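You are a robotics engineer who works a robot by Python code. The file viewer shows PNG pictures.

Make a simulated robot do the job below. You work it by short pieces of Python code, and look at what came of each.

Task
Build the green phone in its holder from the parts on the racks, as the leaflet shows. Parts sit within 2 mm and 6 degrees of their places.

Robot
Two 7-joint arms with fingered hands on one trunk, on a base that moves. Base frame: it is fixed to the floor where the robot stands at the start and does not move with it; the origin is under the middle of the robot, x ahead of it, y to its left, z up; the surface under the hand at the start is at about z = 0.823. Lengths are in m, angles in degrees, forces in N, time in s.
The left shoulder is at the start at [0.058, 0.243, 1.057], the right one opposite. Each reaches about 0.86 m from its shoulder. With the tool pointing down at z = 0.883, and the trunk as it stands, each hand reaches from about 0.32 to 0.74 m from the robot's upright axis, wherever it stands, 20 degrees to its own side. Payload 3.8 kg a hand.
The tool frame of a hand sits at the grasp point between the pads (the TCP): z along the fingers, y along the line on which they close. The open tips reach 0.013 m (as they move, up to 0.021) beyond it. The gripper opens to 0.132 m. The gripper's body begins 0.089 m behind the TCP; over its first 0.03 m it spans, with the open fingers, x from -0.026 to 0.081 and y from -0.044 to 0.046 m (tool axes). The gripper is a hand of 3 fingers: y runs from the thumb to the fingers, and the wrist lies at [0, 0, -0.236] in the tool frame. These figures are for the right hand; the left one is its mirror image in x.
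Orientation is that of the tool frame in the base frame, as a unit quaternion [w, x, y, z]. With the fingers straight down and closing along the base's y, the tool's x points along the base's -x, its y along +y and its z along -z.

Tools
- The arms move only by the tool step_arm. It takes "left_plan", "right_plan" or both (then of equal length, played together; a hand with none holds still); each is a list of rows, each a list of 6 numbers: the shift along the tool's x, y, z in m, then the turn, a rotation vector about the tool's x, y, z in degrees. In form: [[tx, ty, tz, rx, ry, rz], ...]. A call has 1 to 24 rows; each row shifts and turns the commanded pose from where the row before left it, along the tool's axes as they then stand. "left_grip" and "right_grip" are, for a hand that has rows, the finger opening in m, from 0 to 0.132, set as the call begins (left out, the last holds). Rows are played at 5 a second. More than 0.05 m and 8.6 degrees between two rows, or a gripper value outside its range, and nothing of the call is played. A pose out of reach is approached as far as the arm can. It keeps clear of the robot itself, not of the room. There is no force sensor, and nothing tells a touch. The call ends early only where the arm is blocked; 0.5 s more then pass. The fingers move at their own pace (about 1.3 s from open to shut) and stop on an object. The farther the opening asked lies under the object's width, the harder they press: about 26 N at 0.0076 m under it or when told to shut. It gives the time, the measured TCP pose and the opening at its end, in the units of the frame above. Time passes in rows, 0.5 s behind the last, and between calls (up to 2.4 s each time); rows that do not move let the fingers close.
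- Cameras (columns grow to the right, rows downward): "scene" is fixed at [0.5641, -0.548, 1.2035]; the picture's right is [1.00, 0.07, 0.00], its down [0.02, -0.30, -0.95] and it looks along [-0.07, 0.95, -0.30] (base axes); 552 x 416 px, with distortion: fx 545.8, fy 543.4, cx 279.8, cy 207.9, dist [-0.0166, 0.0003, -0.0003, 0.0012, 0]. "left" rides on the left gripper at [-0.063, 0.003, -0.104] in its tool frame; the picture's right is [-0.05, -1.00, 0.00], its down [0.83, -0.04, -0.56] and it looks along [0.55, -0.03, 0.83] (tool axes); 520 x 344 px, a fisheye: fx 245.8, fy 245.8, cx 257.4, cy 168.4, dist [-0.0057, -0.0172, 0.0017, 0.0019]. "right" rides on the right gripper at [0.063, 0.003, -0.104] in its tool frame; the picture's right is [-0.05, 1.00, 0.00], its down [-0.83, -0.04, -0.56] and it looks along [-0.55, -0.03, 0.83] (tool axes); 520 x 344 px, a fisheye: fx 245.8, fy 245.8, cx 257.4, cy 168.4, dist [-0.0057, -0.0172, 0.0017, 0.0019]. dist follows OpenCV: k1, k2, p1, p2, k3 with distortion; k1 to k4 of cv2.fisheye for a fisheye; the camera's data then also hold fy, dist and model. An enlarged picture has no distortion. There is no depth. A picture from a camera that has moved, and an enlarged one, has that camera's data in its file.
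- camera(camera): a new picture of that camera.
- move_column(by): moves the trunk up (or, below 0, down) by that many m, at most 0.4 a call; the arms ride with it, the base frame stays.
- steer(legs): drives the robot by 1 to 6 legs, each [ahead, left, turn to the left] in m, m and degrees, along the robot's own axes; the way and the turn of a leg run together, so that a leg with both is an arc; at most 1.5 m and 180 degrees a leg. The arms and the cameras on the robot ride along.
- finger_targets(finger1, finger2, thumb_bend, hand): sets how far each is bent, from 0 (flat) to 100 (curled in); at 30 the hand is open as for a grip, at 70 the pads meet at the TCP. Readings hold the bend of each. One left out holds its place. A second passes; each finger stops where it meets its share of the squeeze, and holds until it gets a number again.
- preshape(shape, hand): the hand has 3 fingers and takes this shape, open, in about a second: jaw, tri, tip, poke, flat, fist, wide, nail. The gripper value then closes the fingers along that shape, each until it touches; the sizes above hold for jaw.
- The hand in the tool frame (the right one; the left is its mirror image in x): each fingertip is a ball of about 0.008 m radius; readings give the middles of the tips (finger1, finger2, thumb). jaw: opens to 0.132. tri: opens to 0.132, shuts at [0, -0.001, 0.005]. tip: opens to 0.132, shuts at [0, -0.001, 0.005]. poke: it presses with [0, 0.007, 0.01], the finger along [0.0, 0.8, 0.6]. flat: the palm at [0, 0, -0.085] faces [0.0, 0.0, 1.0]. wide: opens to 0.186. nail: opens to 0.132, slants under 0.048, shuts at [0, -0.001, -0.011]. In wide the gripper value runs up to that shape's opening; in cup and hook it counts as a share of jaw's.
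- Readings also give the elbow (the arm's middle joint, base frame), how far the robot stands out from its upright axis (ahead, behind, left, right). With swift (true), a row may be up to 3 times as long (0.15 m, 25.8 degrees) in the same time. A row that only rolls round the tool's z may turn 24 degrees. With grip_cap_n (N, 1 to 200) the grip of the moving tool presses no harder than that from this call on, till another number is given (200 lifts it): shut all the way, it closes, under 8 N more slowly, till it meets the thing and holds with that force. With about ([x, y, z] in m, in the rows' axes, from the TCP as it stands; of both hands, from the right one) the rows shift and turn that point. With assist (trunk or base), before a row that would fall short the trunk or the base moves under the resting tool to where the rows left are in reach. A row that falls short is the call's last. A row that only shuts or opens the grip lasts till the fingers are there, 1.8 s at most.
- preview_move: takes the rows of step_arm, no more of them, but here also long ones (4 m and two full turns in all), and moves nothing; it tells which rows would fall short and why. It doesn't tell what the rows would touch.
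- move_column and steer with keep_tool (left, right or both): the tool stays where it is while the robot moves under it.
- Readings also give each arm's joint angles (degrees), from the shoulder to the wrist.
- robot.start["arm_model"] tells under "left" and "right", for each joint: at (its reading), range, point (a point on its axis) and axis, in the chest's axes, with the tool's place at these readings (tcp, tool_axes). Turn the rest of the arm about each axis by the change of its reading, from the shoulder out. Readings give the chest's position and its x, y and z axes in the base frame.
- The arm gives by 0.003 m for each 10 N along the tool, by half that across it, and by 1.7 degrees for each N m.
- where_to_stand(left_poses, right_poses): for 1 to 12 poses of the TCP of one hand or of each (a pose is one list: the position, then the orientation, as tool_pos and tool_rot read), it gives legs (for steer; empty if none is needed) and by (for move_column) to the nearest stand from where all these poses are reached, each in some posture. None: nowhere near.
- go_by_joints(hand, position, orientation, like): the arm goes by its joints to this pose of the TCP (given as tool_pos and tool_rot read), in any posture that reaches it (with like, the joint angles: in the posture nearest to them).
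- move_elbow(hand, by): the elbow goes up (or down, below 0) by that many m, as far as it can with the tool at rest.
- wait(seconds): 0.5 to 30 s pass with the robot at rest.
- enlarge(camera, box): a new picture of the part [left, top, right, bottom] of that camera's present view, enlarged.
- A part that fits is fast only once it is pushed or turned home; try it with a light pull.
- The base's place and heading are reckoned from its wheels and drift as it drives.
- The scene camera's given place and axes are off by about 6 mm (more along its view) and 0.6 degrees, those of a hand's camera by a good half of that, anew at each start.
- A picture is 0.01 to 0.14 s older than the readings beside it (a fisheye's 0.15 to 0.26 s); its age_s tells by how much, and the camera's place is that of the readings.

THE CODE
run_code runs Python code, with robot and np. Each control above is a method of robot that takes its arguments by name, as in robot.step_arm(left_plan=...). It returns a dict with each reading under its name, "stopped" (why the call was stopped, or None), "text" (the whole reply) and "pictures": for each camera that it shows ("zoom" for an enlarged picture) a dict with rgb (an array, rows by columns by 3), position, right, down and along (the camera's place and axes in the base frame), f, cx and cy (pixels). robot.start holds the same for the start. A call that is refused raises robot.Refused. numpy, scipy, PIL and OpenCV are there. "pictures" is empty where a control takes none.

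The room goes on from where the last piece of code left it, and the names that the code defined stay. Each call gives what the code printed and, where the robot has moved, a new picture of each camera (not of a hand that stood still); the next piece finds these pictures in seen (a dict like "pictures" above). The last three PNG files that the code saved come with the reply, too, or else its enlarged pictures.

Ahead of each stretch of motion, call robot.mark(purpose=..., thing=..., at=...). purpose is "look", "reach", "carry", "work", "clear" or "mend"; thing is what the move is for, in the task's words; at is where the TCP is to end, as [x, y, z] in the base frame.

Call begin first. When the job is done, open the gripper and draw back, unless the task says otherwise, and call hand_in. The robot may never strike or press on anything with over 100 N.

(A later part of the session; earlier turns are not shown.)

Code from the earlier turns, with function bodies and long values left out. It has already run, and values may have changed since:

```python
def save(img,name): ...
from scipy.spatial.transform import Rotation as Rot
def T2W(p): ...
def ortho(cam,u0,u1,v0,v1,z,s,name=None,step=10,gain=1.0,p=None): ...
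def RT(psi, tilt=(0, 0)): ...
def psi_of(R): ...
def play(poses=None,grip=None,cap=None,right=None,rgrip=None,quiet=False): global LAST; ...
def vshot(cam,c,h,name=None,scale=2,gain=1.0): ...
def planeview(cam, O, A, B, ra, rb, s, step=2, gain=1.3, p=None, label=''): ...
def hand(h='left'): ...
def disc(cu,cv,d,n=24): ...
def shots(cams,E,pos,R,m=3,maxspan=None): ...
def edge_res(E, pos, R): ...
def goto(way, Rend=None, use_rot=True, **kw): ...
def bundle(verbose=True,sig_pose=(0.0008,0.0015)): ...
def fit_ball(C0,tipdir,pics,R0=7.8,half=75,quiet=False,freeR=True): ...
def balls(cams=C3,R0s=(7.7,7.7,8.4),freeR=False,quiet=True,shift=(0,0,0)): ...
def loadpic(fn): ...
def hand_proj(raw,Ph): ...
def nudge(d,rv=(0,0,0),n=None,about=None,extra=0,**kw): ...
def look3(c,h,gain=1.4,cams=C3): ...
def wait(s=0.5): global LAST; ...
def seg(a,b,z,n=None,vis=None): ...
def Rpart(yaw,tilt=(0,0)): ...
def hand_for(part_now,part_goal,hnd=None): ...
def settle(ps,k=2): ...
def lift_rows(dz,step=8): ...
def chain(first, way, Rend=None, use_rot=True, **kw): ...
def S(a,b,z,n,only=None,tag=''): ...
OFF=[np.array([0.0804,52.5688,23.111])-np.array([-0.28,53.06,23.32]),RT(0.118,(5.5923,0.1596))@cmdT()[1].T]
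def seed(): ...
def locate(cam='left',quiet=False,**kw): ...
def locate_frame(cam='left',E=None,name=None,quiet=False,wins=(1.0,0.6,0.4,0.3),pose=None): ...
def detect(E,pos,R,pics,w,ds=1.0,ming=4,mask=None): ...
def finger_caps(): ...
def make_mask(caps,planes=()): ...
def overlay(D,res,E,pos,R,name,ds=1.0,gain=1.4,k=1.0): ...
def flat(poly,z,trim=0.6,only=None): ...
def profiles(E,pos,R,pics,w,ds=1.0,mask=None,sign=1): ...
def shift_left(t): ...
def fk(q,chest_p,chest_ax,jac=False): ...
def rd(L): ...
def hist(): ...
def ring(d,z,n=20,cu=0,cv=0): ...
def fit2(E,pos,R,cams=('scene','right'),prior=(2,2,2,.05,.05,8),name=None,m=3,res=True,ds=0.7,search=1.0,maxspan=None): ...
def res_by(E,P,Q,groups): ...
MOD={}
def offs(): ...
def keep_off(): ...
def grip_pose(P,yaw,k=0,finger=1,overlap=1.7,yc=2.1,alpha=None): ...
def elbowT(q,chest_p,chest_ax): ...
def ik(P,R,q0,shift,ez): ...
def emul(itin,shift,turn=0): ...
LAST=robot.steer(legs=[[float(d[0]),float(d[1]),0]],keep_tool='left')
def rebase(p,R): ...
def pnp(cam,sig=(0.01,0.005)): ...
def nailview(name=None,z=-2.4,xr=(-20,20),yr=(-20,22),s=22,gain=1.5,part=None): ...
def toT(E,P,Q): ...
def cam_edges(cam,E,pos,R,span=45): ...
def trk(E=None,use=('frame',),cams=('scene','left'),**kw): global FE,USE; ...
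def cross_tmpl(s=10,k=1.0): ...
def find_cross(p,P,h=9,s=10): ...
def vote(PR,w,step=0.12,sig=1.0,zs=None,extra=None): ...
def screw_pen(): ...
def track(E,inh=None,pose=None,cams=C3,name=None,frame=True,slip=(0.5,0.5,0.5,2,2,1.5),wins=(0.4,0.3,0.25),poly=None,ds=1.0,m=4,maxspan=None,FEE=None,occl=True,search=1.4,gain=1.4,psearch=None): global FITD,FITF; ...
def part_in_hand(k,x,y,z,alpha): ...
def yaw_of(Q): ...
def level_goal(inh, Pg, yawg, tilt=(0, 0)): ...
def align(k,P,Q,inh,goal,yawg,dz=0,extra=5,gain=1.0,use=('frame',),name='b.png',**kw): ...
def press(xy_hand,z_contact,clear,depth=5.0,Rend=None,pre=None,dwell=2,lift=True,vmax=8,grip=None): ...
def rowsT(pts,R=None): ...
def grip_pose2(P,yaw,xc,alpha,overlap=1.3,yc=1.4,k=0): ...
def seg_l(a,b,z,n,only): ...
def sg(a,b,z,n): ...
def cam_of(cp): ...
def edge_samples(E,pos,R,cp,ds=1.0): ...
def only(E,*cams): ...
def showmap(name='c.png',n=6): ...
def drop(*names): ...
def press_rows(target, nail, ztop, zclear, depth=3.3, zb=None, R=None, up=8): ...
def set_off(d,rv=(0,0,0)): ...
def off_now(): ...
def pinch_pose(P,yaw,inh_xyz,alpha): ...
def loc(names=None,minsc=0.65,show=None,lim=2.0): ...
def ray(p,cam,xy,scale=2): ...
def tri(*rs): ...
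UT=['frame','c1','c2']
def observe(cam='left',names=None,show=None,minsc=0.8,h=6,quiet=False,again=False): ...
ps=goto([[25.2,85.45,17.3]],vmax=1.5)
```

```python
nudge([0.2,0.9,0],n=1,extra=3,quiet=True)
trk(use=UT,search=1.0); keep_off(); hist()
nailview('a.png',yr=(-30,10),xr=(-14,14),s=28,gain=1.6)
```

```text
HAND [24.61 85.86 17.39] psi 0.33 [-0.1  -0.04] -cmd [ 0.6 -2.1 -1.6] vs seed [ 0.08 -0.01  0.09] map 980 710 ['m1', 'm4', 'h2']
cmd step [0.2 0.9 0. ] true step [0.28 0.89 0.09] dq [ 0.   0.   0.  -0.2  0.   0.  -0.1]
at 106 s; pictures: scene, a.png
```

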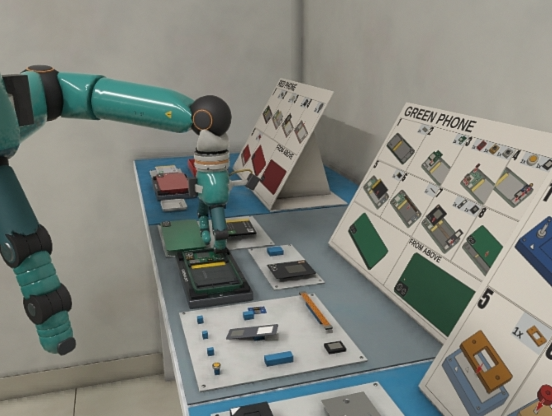

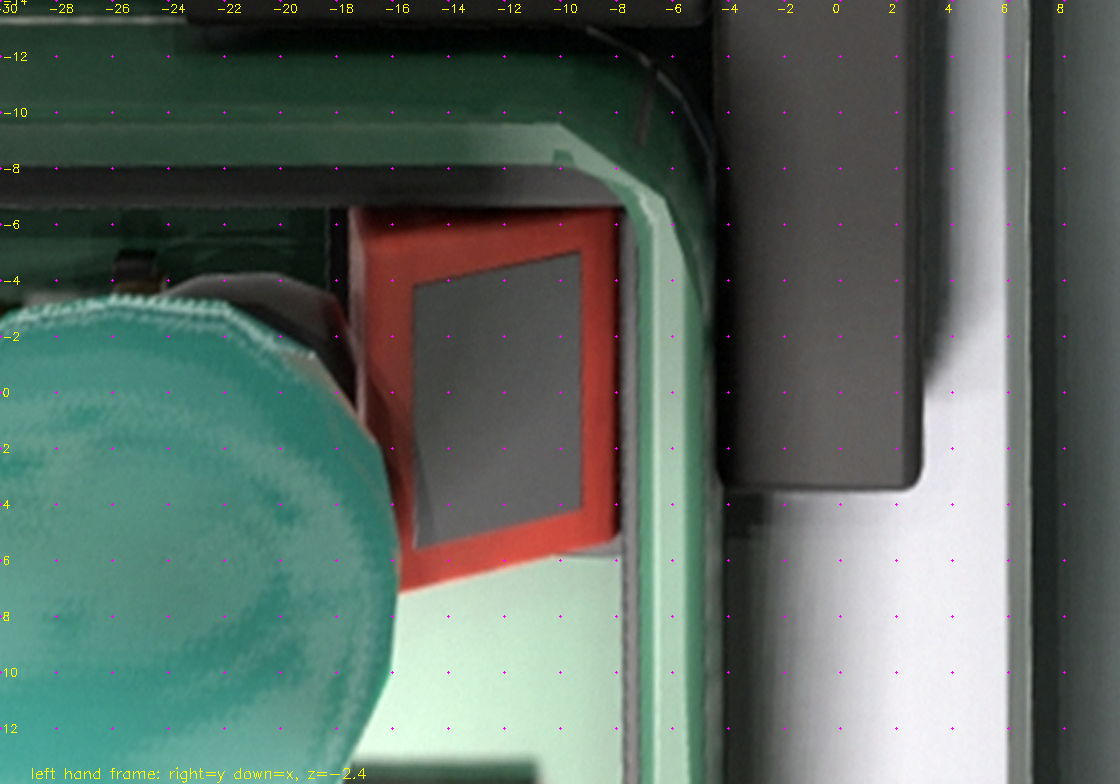

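```python
nudge([0.2,-2.2,0],n=2,extra=3,quiet=True)
trk(use=UT,search=1.0); keep_off(); hist()
nailview('a.png',yr=(-30,10),xr=(-14,14),s=28,gain=1.6)
```

```text
HAND [25.22 84.52 17.41] psi 0.36 [-0.09 -0.05] -cmd [ 1.01 -1.25 -1.58] vs seed [0.41 0.85 0.03] map 1001 739 ['m1', 'm4', 'h2']
cmd step [ 0.2 -2.2  0. ] true step [ 0.61 -1.35  0.03] dq [0.1 0.2 0.  0.  0.  0.  0.2]
at 107 s; pictures: scene, a.png
```

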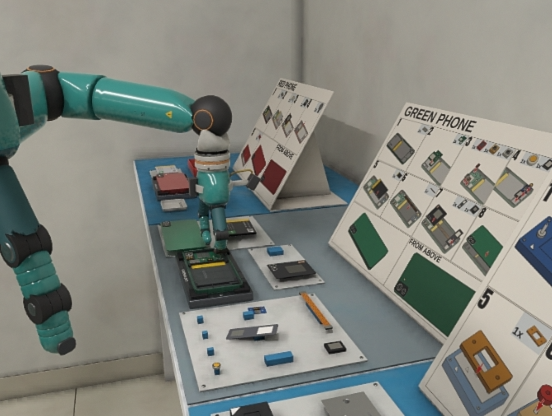

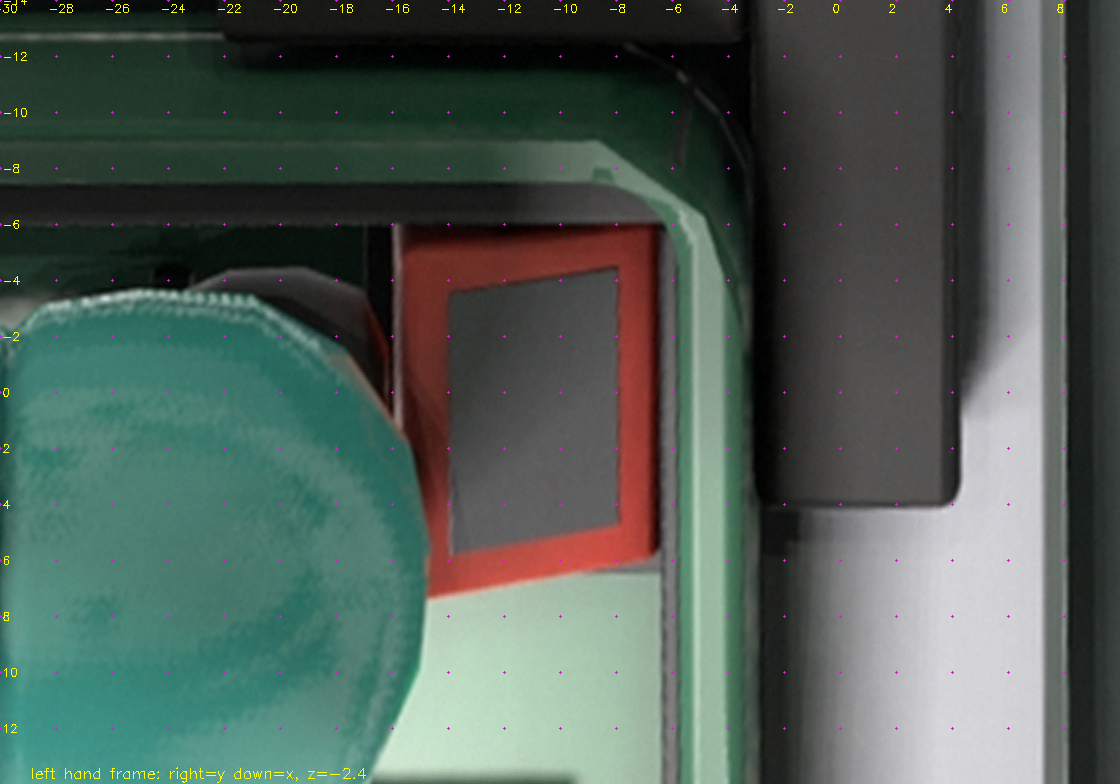

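```python
nudge([0,-1.6,0.8],n=1,extra=3,quiet=True)
trk(use=UT,search=1.0); keep_off(); hist()
MOD['eart']=[sg((-6.15,-3.6),(-6.15,3.6),0,(-1,0)),sg((4.0,-4.55),(-5.0,-4.55),-3.2,(0,-1)),sg((4.0,4.5),(-5.0,4.5),-0.1,(0,1))]+[e for e in MOD['ear'][4:]]
P,Q,inh,pics=trk(MOD['eart'],pose=(np.array([25.6,73.5,20.8]),Rot.from_rotvec([np.radians(-14),0,0]).as_matrix()),use=UT,cams=['left'],slip=(1,1,0.3,3,1,2),name='b.png',occl=True,search=0.5,ds=0.3)
p,im=ortho('left',14,36,62,82,18.5,44,'a.png',step=1,gain=2.2)
```

```text
HAND [24.71 82.43 18.49] psi 0.33 [-0.08 -0.05] -cmd [ 0.51 -1.73 -1.3 ] vs seed [-0.51 -0.49  0.28] map 1026 760 ['m1', 'm4', 'h2']
cmd step [ 0.  -1.6  0.8] true step [-0.51 -2.09  1.08] dq [0.1 0.  0.1 0.4 0.  0.2 0.4]
  vote part [-0.02  0.46  0.46] 0.62
PART [25.55 73.8  21.12] yaw 0.20 tilt [-16.07  -0.48] [('left', 168, 166)] slip [-0.05  0.3   0.32 -2.07 -0.43  0.19] in hand [-0.79 -8.64 -2.62]
HAND [24.71 82.43 18.49] psi 0.33 [-0.08 -0.05] -cmd [ 0.5  -1.73 -1.3 ] vs seed [-0.  0. -0.] map 1025 767 ['m1', 'm4', 'h2']
at 108 s; pictures: scene, b.png, a.png
```

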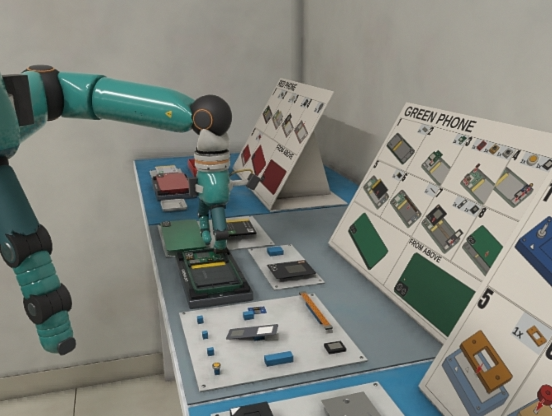

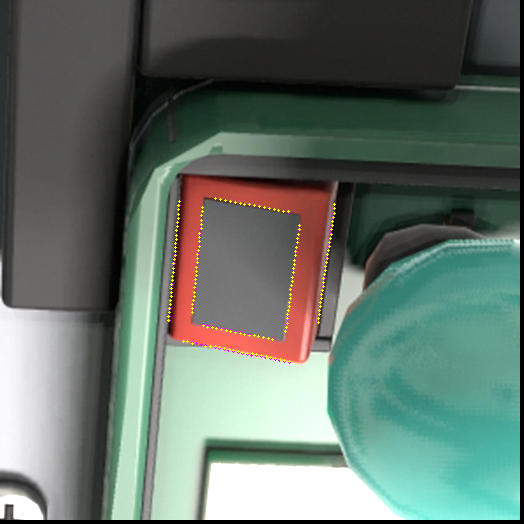

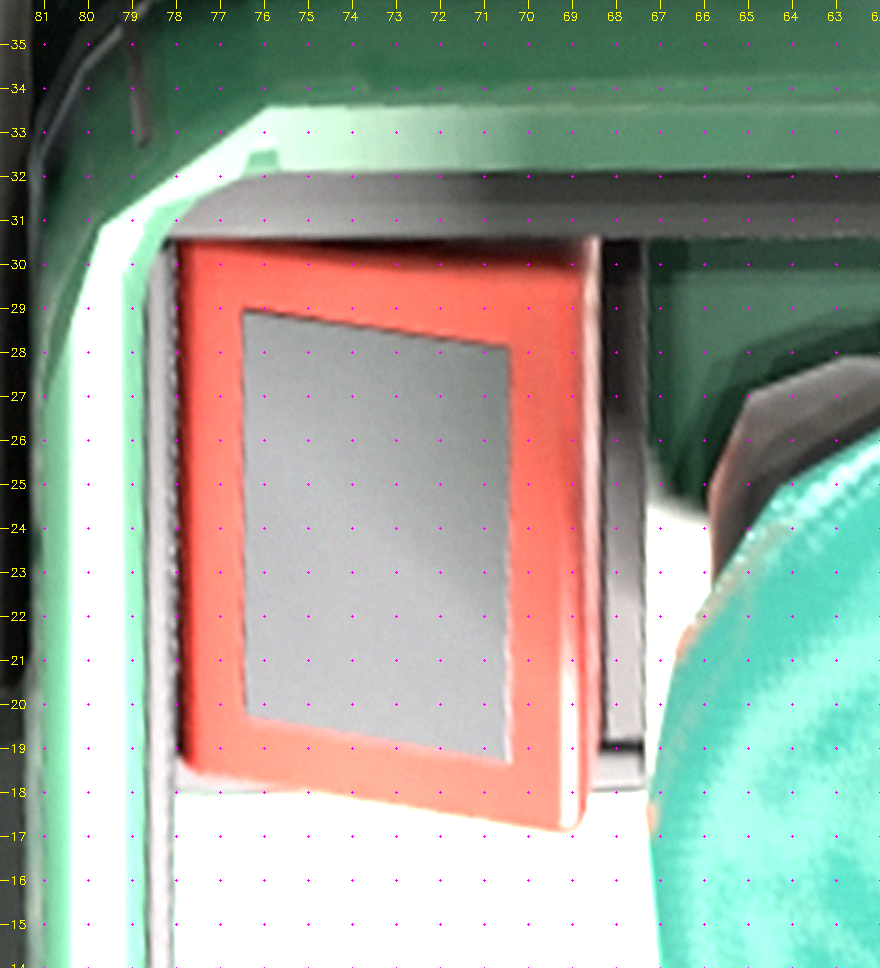

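```python
robot.mark(purpose='mend',thing='red earpiece',at=T2W([14.3,47.4,18]).tolist())
set_off([1.1,-1.4,-1.5],[-0.1,0.0,0.0])
ps=rowsT([[24.5,81.8,21.5],[23,77,23.8],[19,63,24],[15,50,23.8],[14.3,47.4,22.5],[14.3,47.4,21.2]],RT(0.3))
play(settle(ps,3),quiet=True)
trk(use=UT,search=1.5); keep_off(); hist()
nailview('a.png',yr=(8,40),xr=(-24,4),s=28,gain=1.6)
vshot('scene',(25,72,21),(14,14,6),'b.png',gain=1.4)
```

```text
vote hand [ 0.06 -0.18 -0.06] 0.26
HAND [13.8  47.18 21.43] psi 0.31 [-0.07 -0.03] -cmd [ 0.6  -1.62 -1.27] vs seed [-0.5  -0.22  0.23] map 1130 749 ['m1', 'h2']
cmd step [-11.   -35.36   2.91] true step [-10.91 -35.25   2.94] dq [ 0.9  1.3  0.6  5.7 -0.1  0.3  7.2]
at 110 s; pictures: scene, left, a.png, b.png
```

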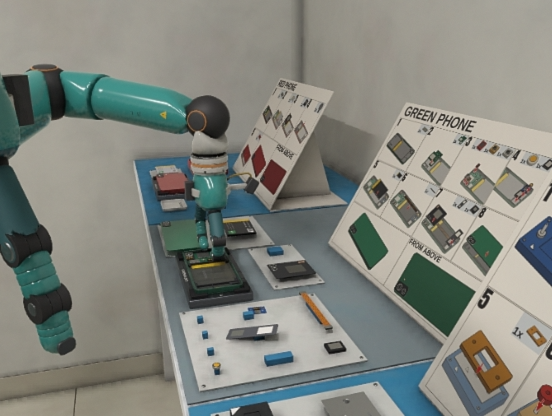

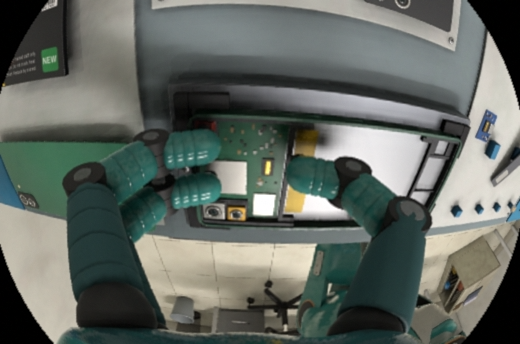

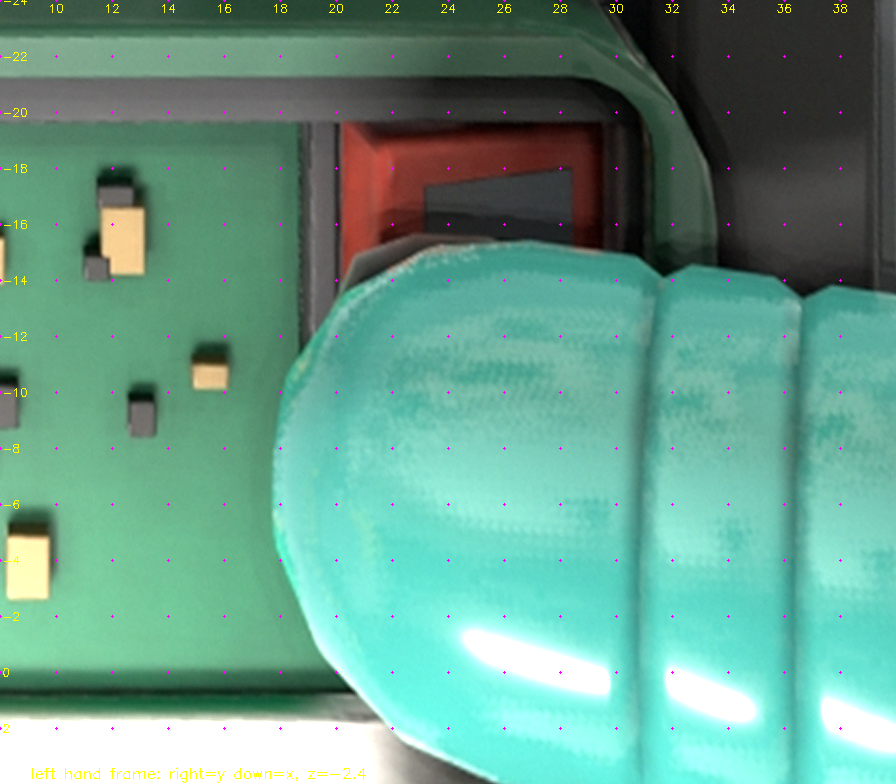

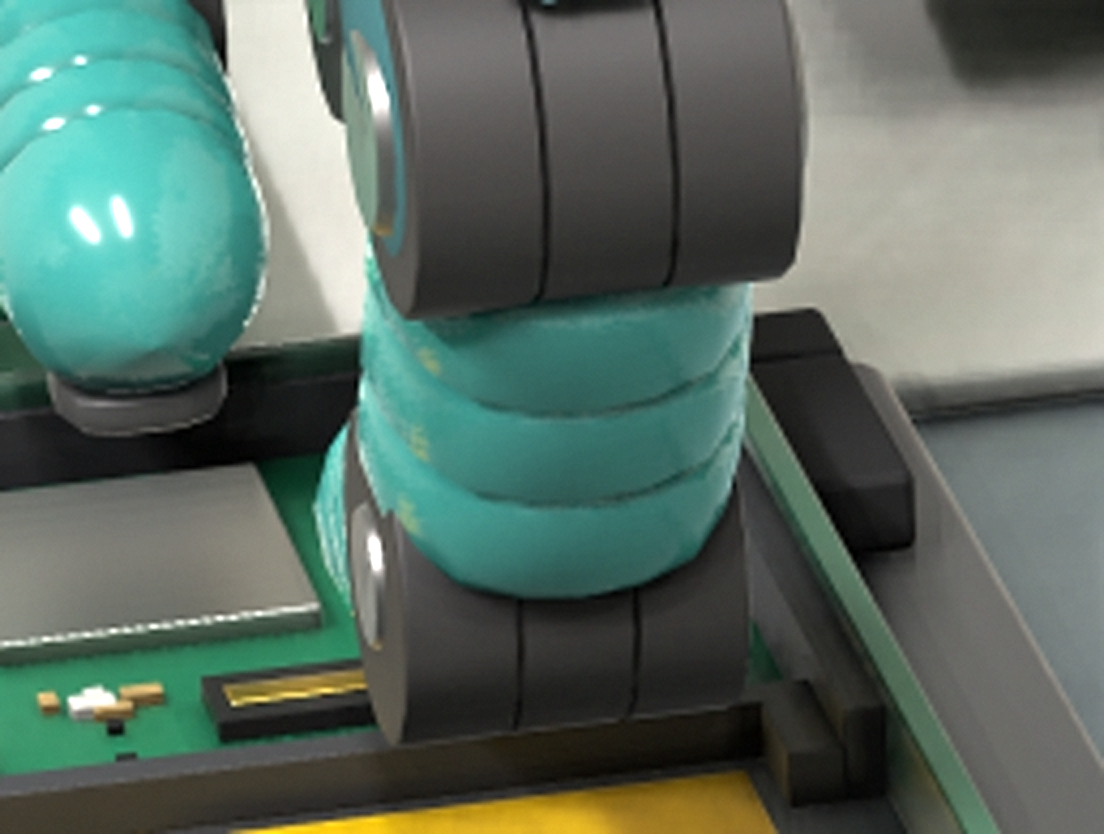

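```python
p,R=hand()
ps=rowsT([[p[0],p[1]+0.2,20.2],[p[0],p[1]+0.4,19.0],[p[0],p[1]+0.5,17.7]])
play(settle(ps,2),quiet=True)
trk(use=UT,search=1.8); hist()
nailview('a.png',yr=(8,40),xr=(-24,4),s=28,gain=1.6)
```

```text
vote hand [ 0.12 -0.24 -0.  ] 0.25
HAND [13.79 47.46 17.98] psi 0.31 [-0.05 -0.01] -cmd [ 0.59 -1.84 -1.  ] vs seed [-0.01 -0.22  0.28] map 1167 835 ['m1', 'h2']
cmd step [ 0.    0.5  -3.73] true step [-0.01  0.28 -3.45] dq [ 0.   0.1 -0.7  0.1 -0.3 -0.7  0.1]
at 111 s; pictures: scene, left, a.png
```

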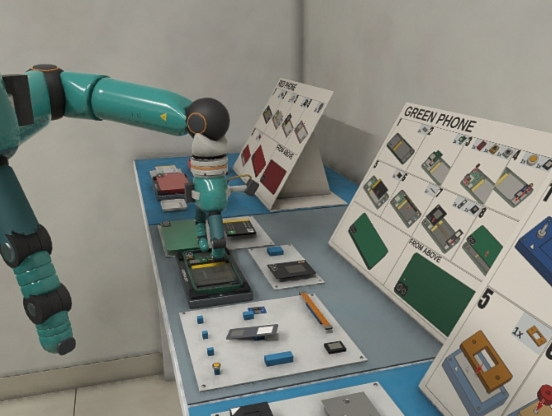

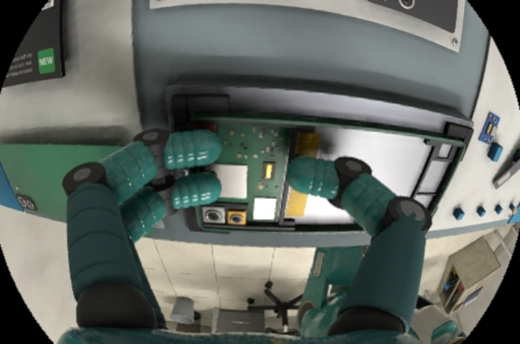

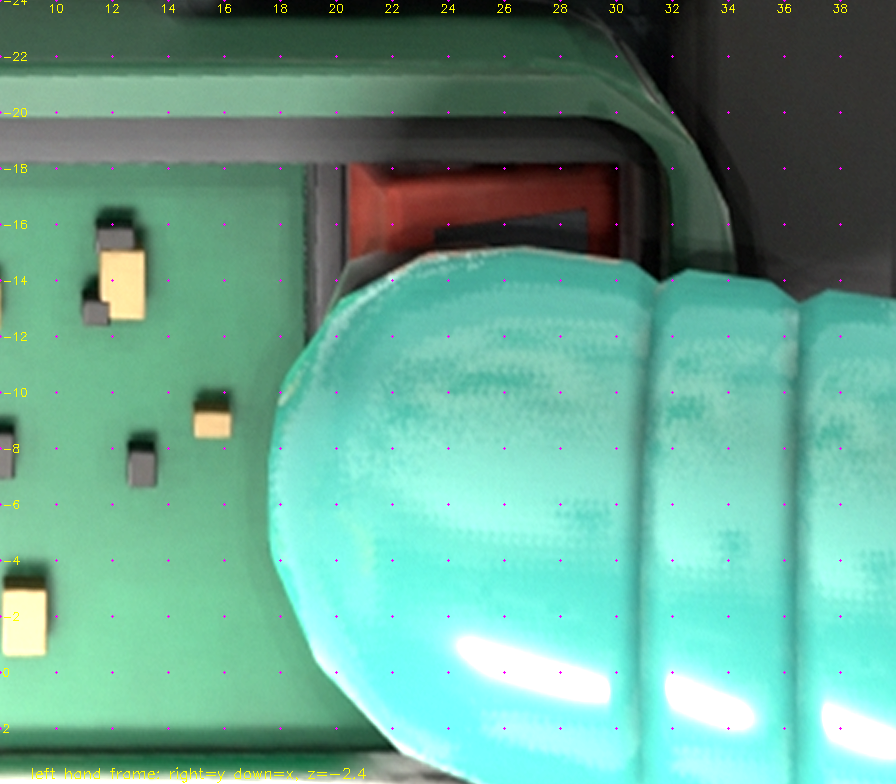

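```python
nudge([0,0.3,-2.2],n=2,extra=2,quiet=True)
trk(use=UT,search=2.4); hist()
nailview('a.png',yr=(8,40),xr=(-24,4),s=28,gain=1.6)
```

```text
vote hand [ 0.   -0.24 -0.24] 0.25
HAND [13.79 47.5  17.44] psi 0.35 [ 0.01 -0.11] -cmd [ 0.59 -2.1   0.67] vs seed [-0.01 -0.48  1.94] map 1168 809 ['m1', 'h2']
cmd step [-0.   0.3 -2.2] true step [ 0.    0.04 -0.54] dq [ 0.   0.  -0.1  0.  -0.2 -0.1  0.1]
at 112 s; pictures: scene, a.png
```

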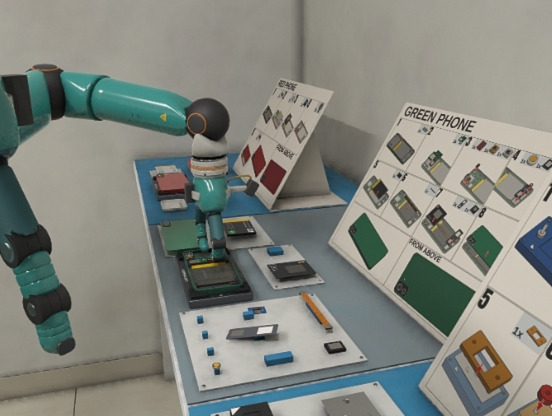

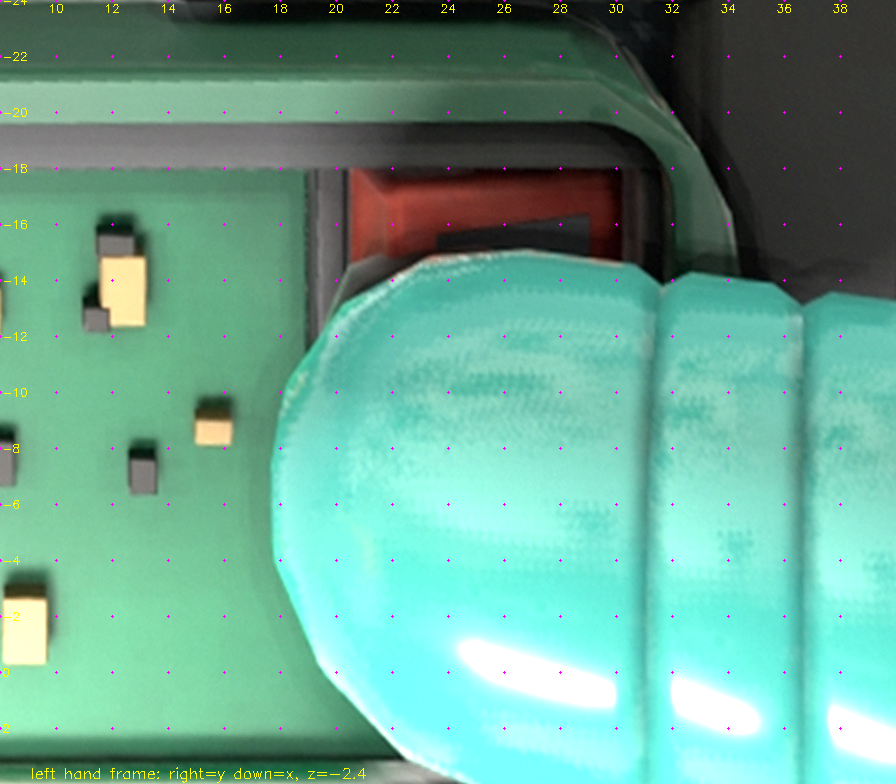

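```python
nailview('a.png',yr=(-30,36),xr=(-20,24),s=18,gain=1.5)
vshot('scene',(8,68,21),(16,10,6),'b.png',gain=1.5)
locate('right'); vshot('right',(20,66,21),(16,14,6),'c.png',gain=1.6)
print(LAST['left_fingertips'])
```

```text
right located by ['s1', 's2', 's3', 's4', 'm1', 'h1'] res [0.02 0.03 0.02 0.02 0.   0.  ] vs seed [0.01 0.01 0.01] [0.19 0.   0.11]
[[-0.0123, 0.023, -0.0103], [0.0122, 0.0232, -0.0106], [-0.0003, -0.0244, -0.0119]]
at 112 s; pictures: a.png, b.png, c.png
```

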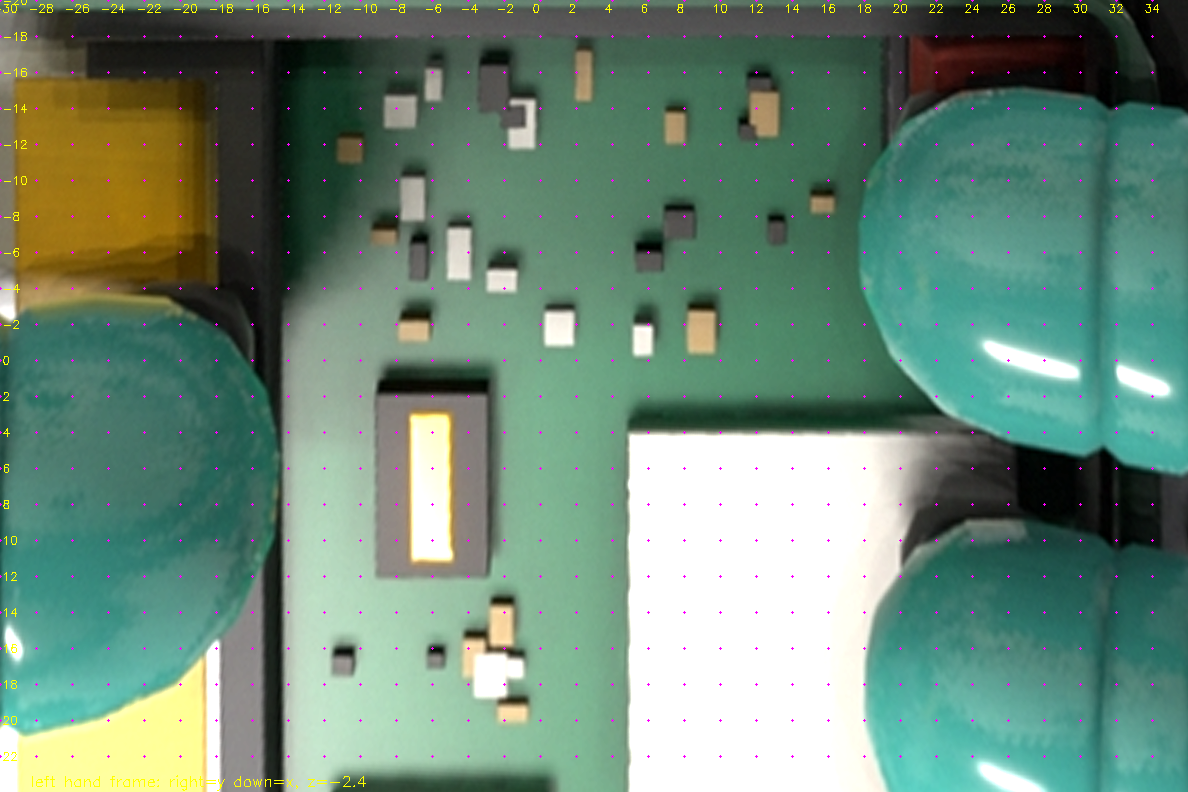

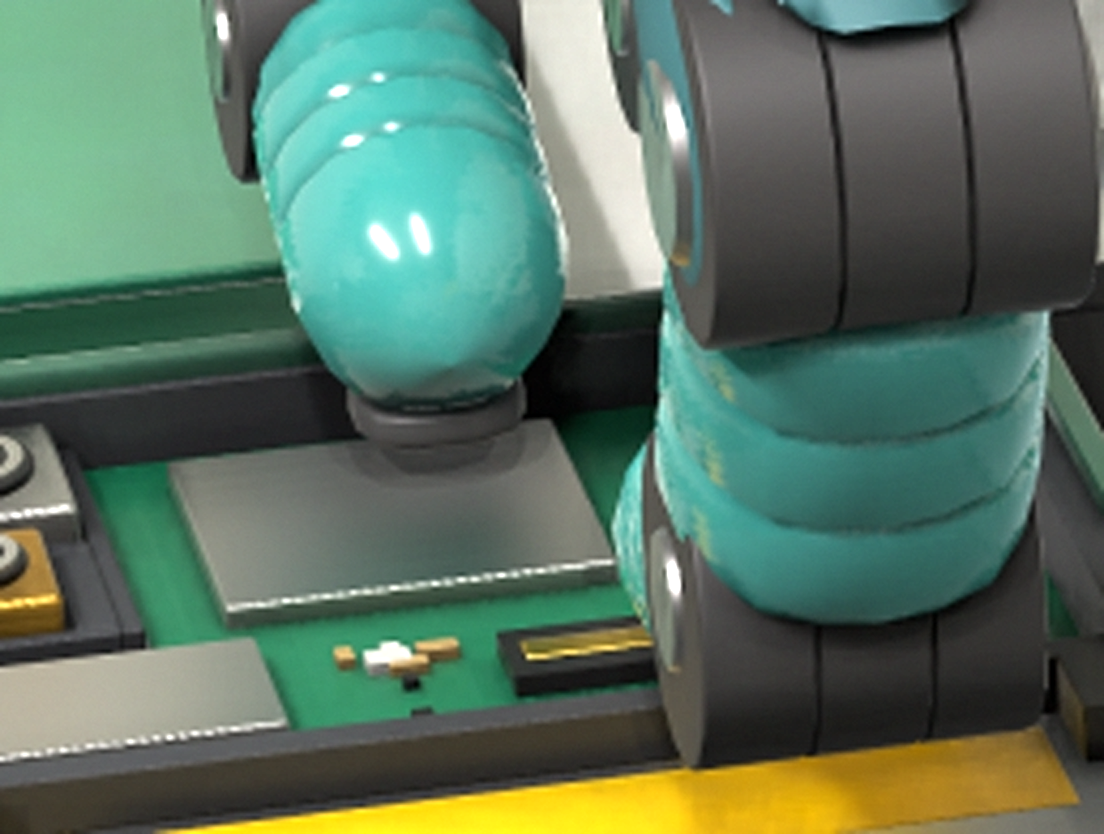

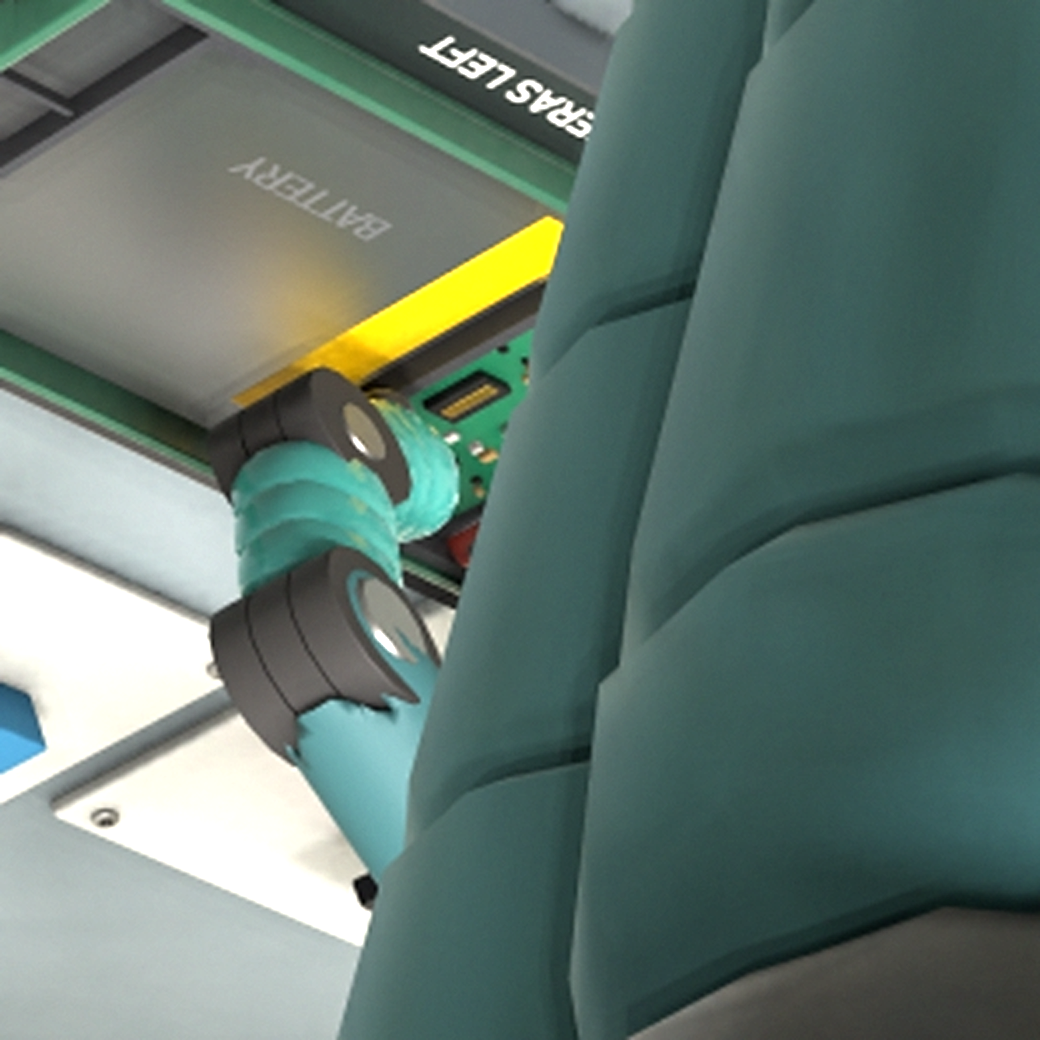

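```python
p,R=hand(); ex,ey,ez=R.T; O=p+ey*20.0; O[2]=0
im=planeview('scene',O,-ex,[0,0,-1],(-24,4),(-34,-14),36,step=1,gain=1.5,label='plane y=20'); save(im,'a.png')
p_,im=ortho('left',22,36,62,82,18.5,50,'b.png',step=1,gain=2.4)
```

```text
at 112 s; pictures: a.png, b.png
```

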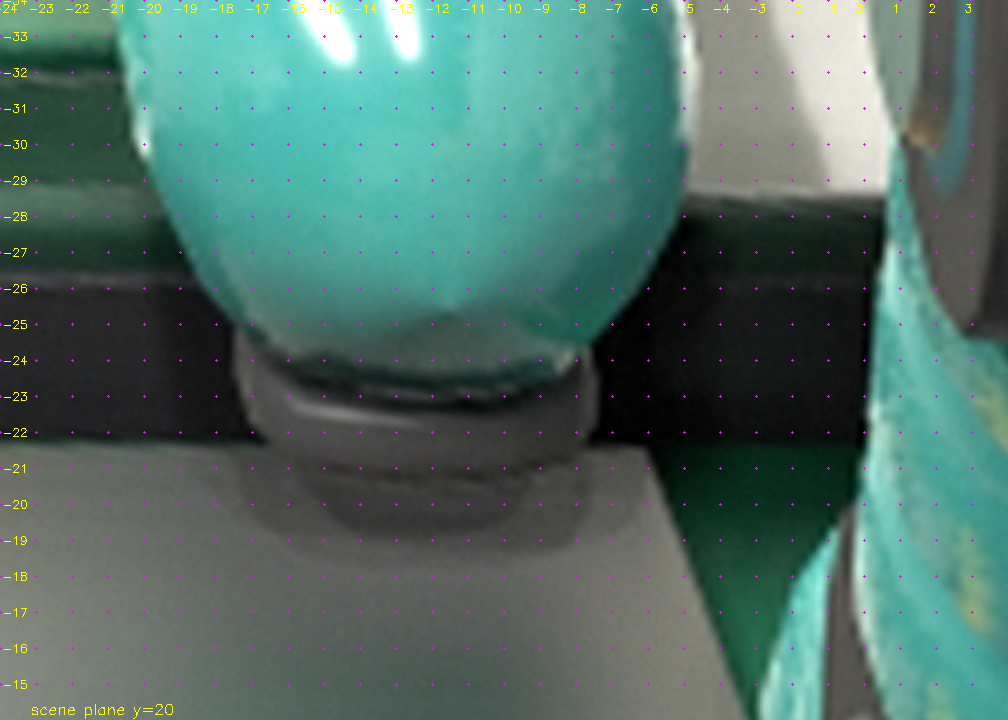

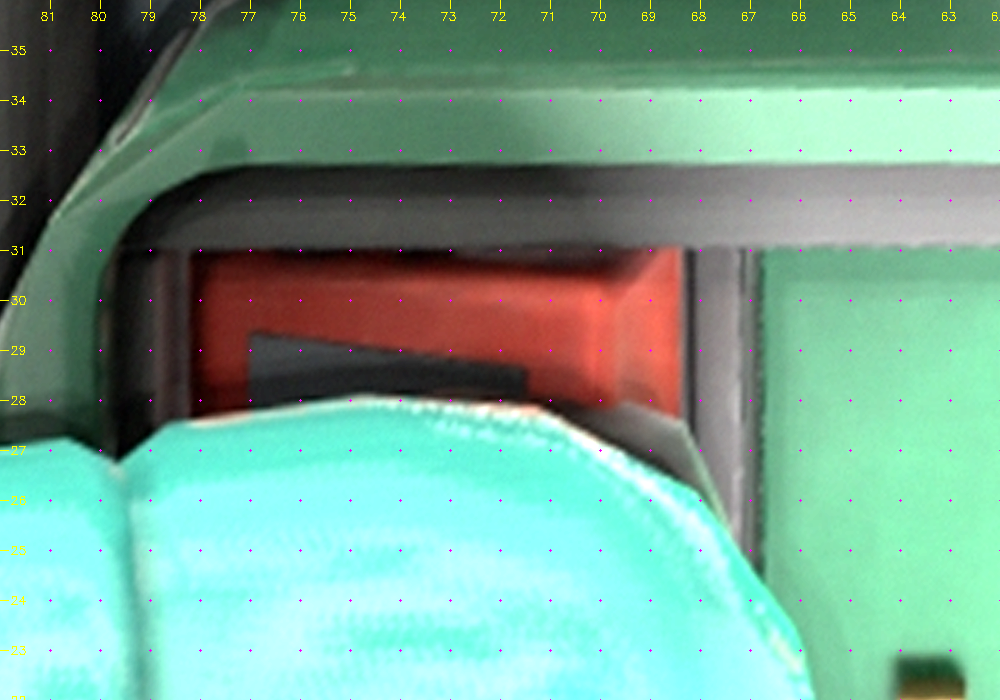

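```python
nudge([0,0.2,-3.4],n=2,extra=2,quiet=True)
keepO=[OFF[0].copy(),OFF[1].copy()]; OFF[0]=OFF[0]+[0,-0.6,4.0]
trk(use=UT,search=2.0); hist(); OFF[0],OFF[1]=keepO
nailview('a.png',yr=(8,40),xr=(-24,4),s=28,gain=1.6)
```

```text
vote hand [ 0.04  0.04 -0.08] 0.2
HAND [13.89 47.83 16.79] psi 0.42 [ 0.22 -0.3 ] -cmd [ 0.69 -1.97  3.41] vs seed [0.09 0.25 0.69] map 1154 819 ['m1', 'h2']
cmd step [ 0.   0.2 -3.4] true step [ 0.1   0.33 -0.65] dq [ 0.   0.1 -0.1  0.1 -0.4 -0.1  0.2]
at 113 s; pictures: scene, a.png
```

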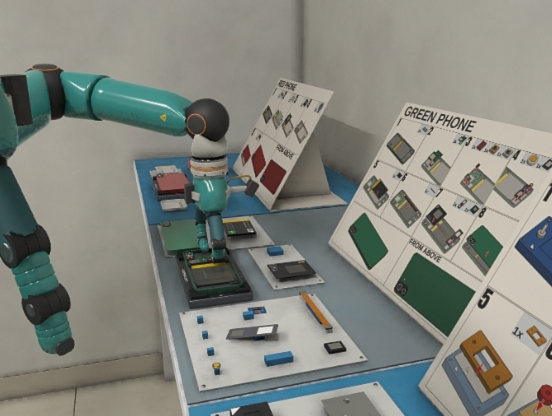

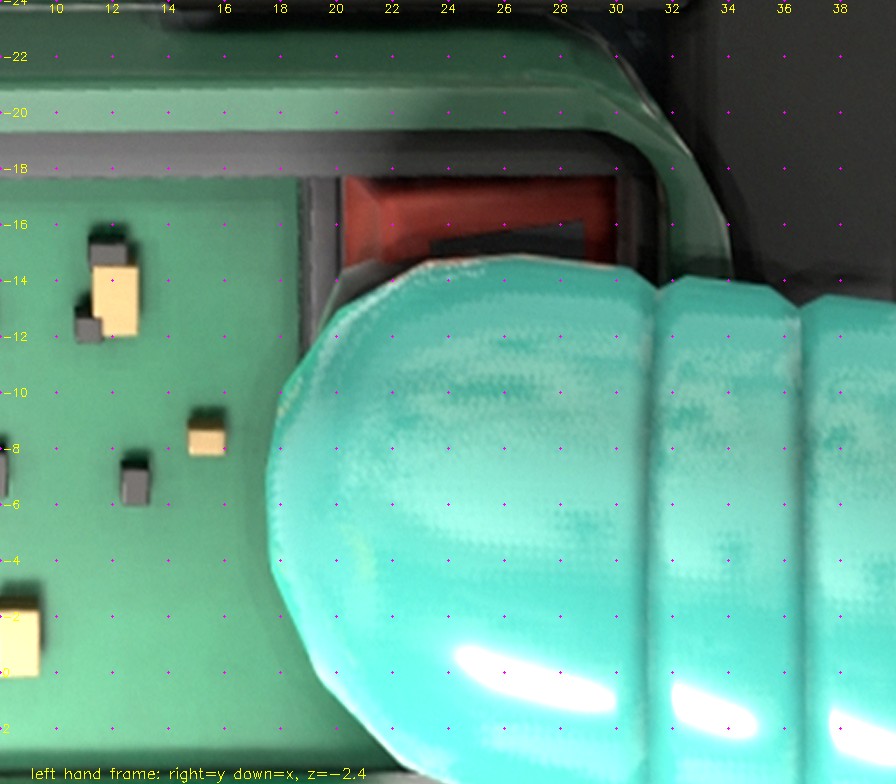

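```python
robot.mark(purpose='mend',thing='red earpiece',at=T2W([25.5,107,38]).tolist())
set_off([0.8,-1.6,-1.4],[-0.1,0.0,0.0])
ps=rowsT([[13.9,47.6,17],[13.9,47.6,24],[15,52,36],[18,68,45]],RT(0.3))
play(ps,quiet=True)
ps=goto([[25.5,104,47],[25.5,106,42]],RT(0),vmax=16,rnd=5)
play(settle(ps,4),grip=60)
trk(use=UT,search=2.0); keep_off(); hist()
B=balls(cams=['left','scene'],shift=(0,1.5,0))
vshot('scene',(25,69,26),(16,14,12),'a.png',gain=1.4); vshot('left',(25,71,23),(14,14,6),'b.png',gain=1.4)
```

```text
left t 116.3 meas [ 22.59 105.77  43.59] psi -0.30 tilt [-0.32  0.18] | cmd [ 24.7 107.6  43.4] psi -0.00 | w 0.0595 stopped None
   tips [[-12.6, 37.3, -3.4], [12.4, 37.4, -3.2], [-1.0, -39.5, -3.4]] bend [53.0, 53.0, 42.0] q [-44.7, 86.4, 69.7, 108.0, -81.5, 87.3, -63.7]

HAND [ 25.11 106.19  41.39] psi -0.13 [-0.17 -0.04] -cmd [ 0.41 -1.41 -2.01] vs seed [-0.39  0.19 -0.61] map 870 623 ['m1', 'm4', 'h2']
cmd step [11.5  57.8  30.03] true step [11.22 58.36 24.6 ] dq [ -1.   -3.7   5.1  -9.1   2.3   5.7 -12.7]
f1 table [ 36.84 145.67  45.77] hand [-11.65  39.5   -4.49] R 7.7 read [-12.6  37.3  -3.4]
f2 table [ 13.32 145.83  44.95] hand [11.88 39.6  -3.69] R 7.7 read [12.4 37.4 -3.2]
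th table [24.41 69.52 46.03] hand [  0.61 -36.69  -4.53] R 8.4 read [ -1.  -39.5  -3.4]
at 116 s; pictures: scene, left, a.png, b.png
```

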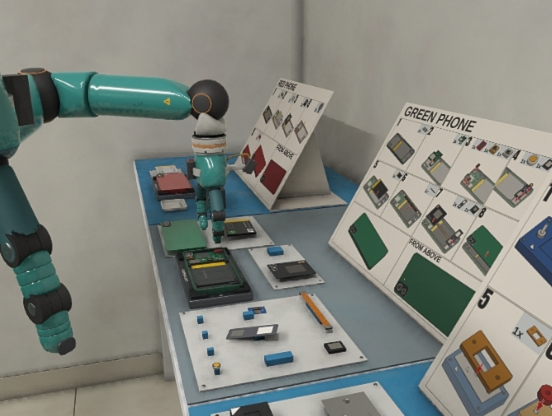

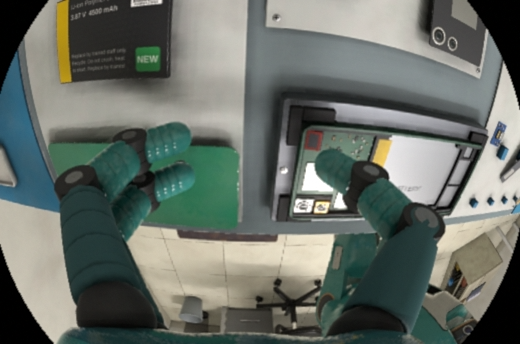

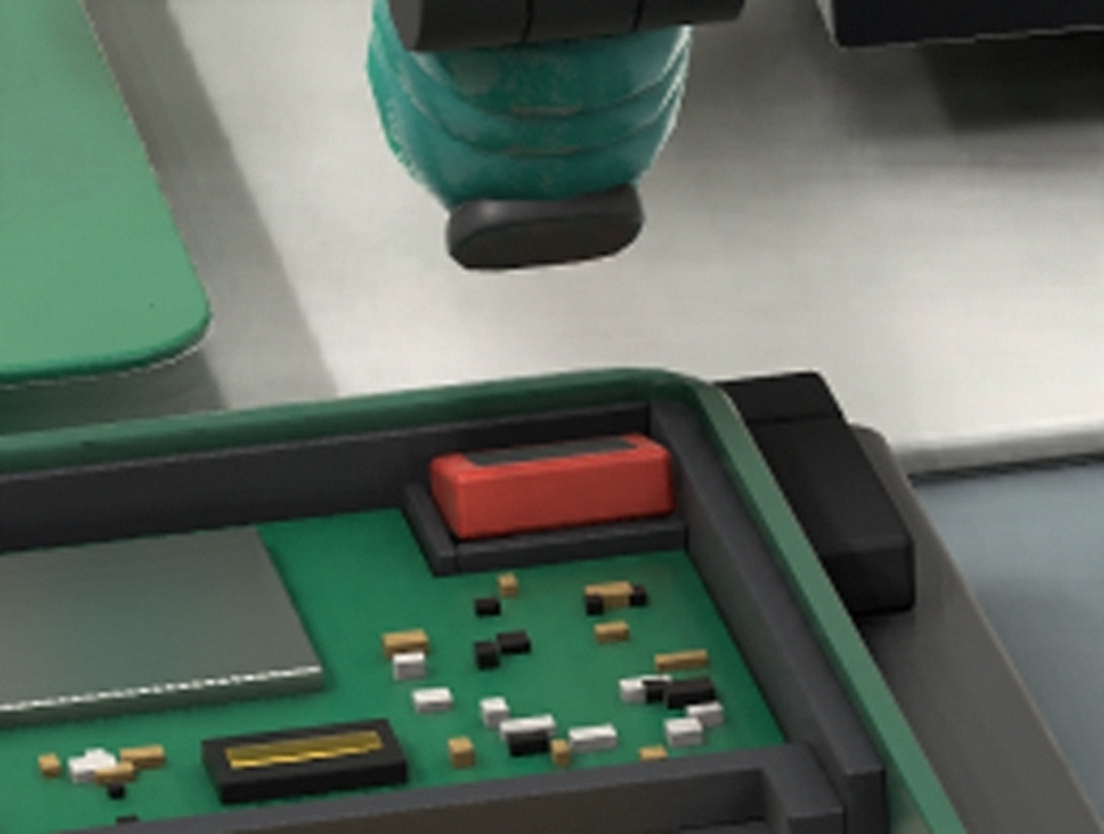

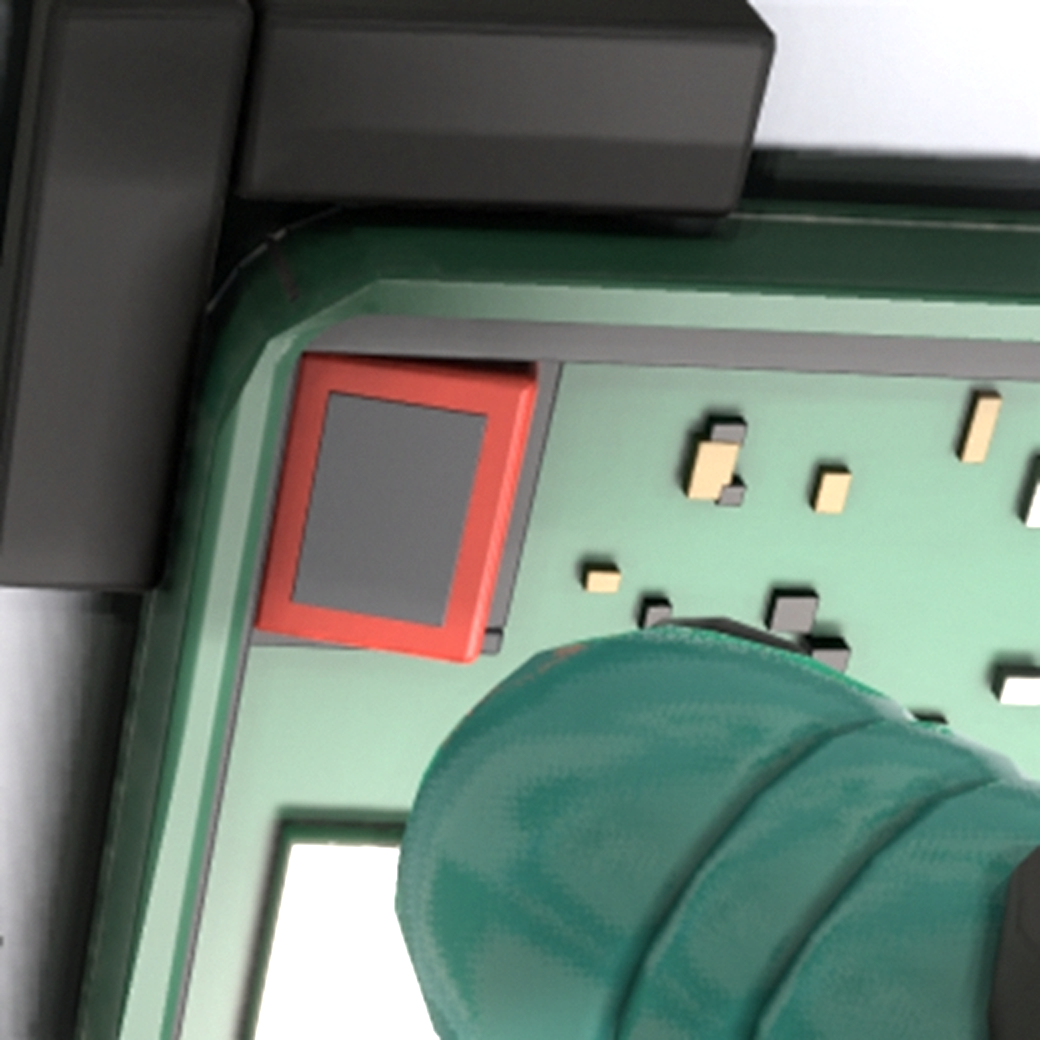

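```python
El=[sg((-6.15,-3.6),(-6.15,3.6),0,(-1,0)),sg((4.0,-4.5),(-5.0,-4.5),-0.1,(0,-1))]+[e for e in MOD['ear'][4:]]
Es=[sg((-4,-3),(4,-3),0.05,(0,-1)),sg((-5,-4.5),(5,-4.5),-3.3,(0,-1)),sg((-5,4.45),(5,4.45),0,(0,1))]
EE=only(El,'left')+only(Es,'scene')
for it in range(2):
    P,Q,inh,pics=trk(EE,pose=(P,Q),use=UT,cams=['left','scene'],slip=(1,1,0.6,3,1,2),name='b.png',occl=False,search=0.4,ds=0.3)
edge_res(EE,P,Q)
for nm,a in dict(A=(0,-4.55,-3.3),B=(0,4.55,-3.3),C=(0,-4.55,0),D=(0,4.55,0)).items(): print(nm,(P+Q@np.array(a)).round(2))
im=planeview('scene',[0,67.15,0],[1,0,0],[0,0,-1],(14,36),(-26,-14),48,step=1,gain=1.8,label='plane v=67.15'); save(im,'a.png')
p_,im=ortho('left',16,34,64,80,18.6,52,'c.png',step=1,gain=1.8)
```

```text
vote part [0.08 0.2  0.2 ] 0.56
PART [25.72 73.78 21.29] yaw 0.29 tilt [-13.89  -0.41] [('left', 138, 138), ('scene', 90, 66)] slip [ 0.18 -0.02  0.18  2.18  0.09  0.1 ] in hand [ -0.69 -32.36  20.15]
HAND [ 25.1  106.21  41.34] psi -0.13 [-0.2  -0.03] -cmd [ 0.4  -1.39 -2.06] vs seed [-0.01  0.02 -0.05] map 943 670 ['m1', 'm4', 'h2']
  vote part [-0.04  0.08 -0.04] 0.64
PART [25.72 73.77 21.28] yaw 0.25 tilt [-13.85  -0.38] [('left', 138, 137), ('scene', 87, 66)] slip [-0.01 -0.01 -0.01  0.04  0.02 -0.04] in hand [ -0.68 -32.36  20.17]
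HAND [ 25.1  106.2   41.34] psi -0.13 [-0.2  -0.03] -cmd [ 0.4  -1.4  -2.06] vs seed [-0.01  0.01 -0.05] map 944 670 ['m1', 'm4', 'h2']
0 [-6.2 -3.6] [-6.2  3.6] {'left': (-0.03, 24)}
1 [ 4.  -4.5] [-5.  -4.5] {'left': (0.05, 30)}
2 [ 4.6 -2.4] [4.6 2.4] {'left': (0.01, 16)}
3 [4. 3.] [-4.  3.] {'left': (-0.0, 26)}
4 [-4.6  2.4] [-4.6 -2.4] {'left': (0.05, 16)}
5 [-4. -3.] [ 4. -3.] {'left': (-0.07, 26)}
6 [-4. -3.] [ 4. -3.] {'scene': (-1.45, 21)}
7 [-5.  -4.5] [ 5.  -4.5] {'scene': (0.24, 33)}
8 [-5.   4.4] [5.  4.4] {'scene': (0.04, 33)}
A [25.75 68.56 19.17]
B [25.73 77.4  16.99]
C [25.73 69.35 22.37]
D [25.7  78.19 20.19]
at 116 s; pictures: b.png, a.png, c.png
```

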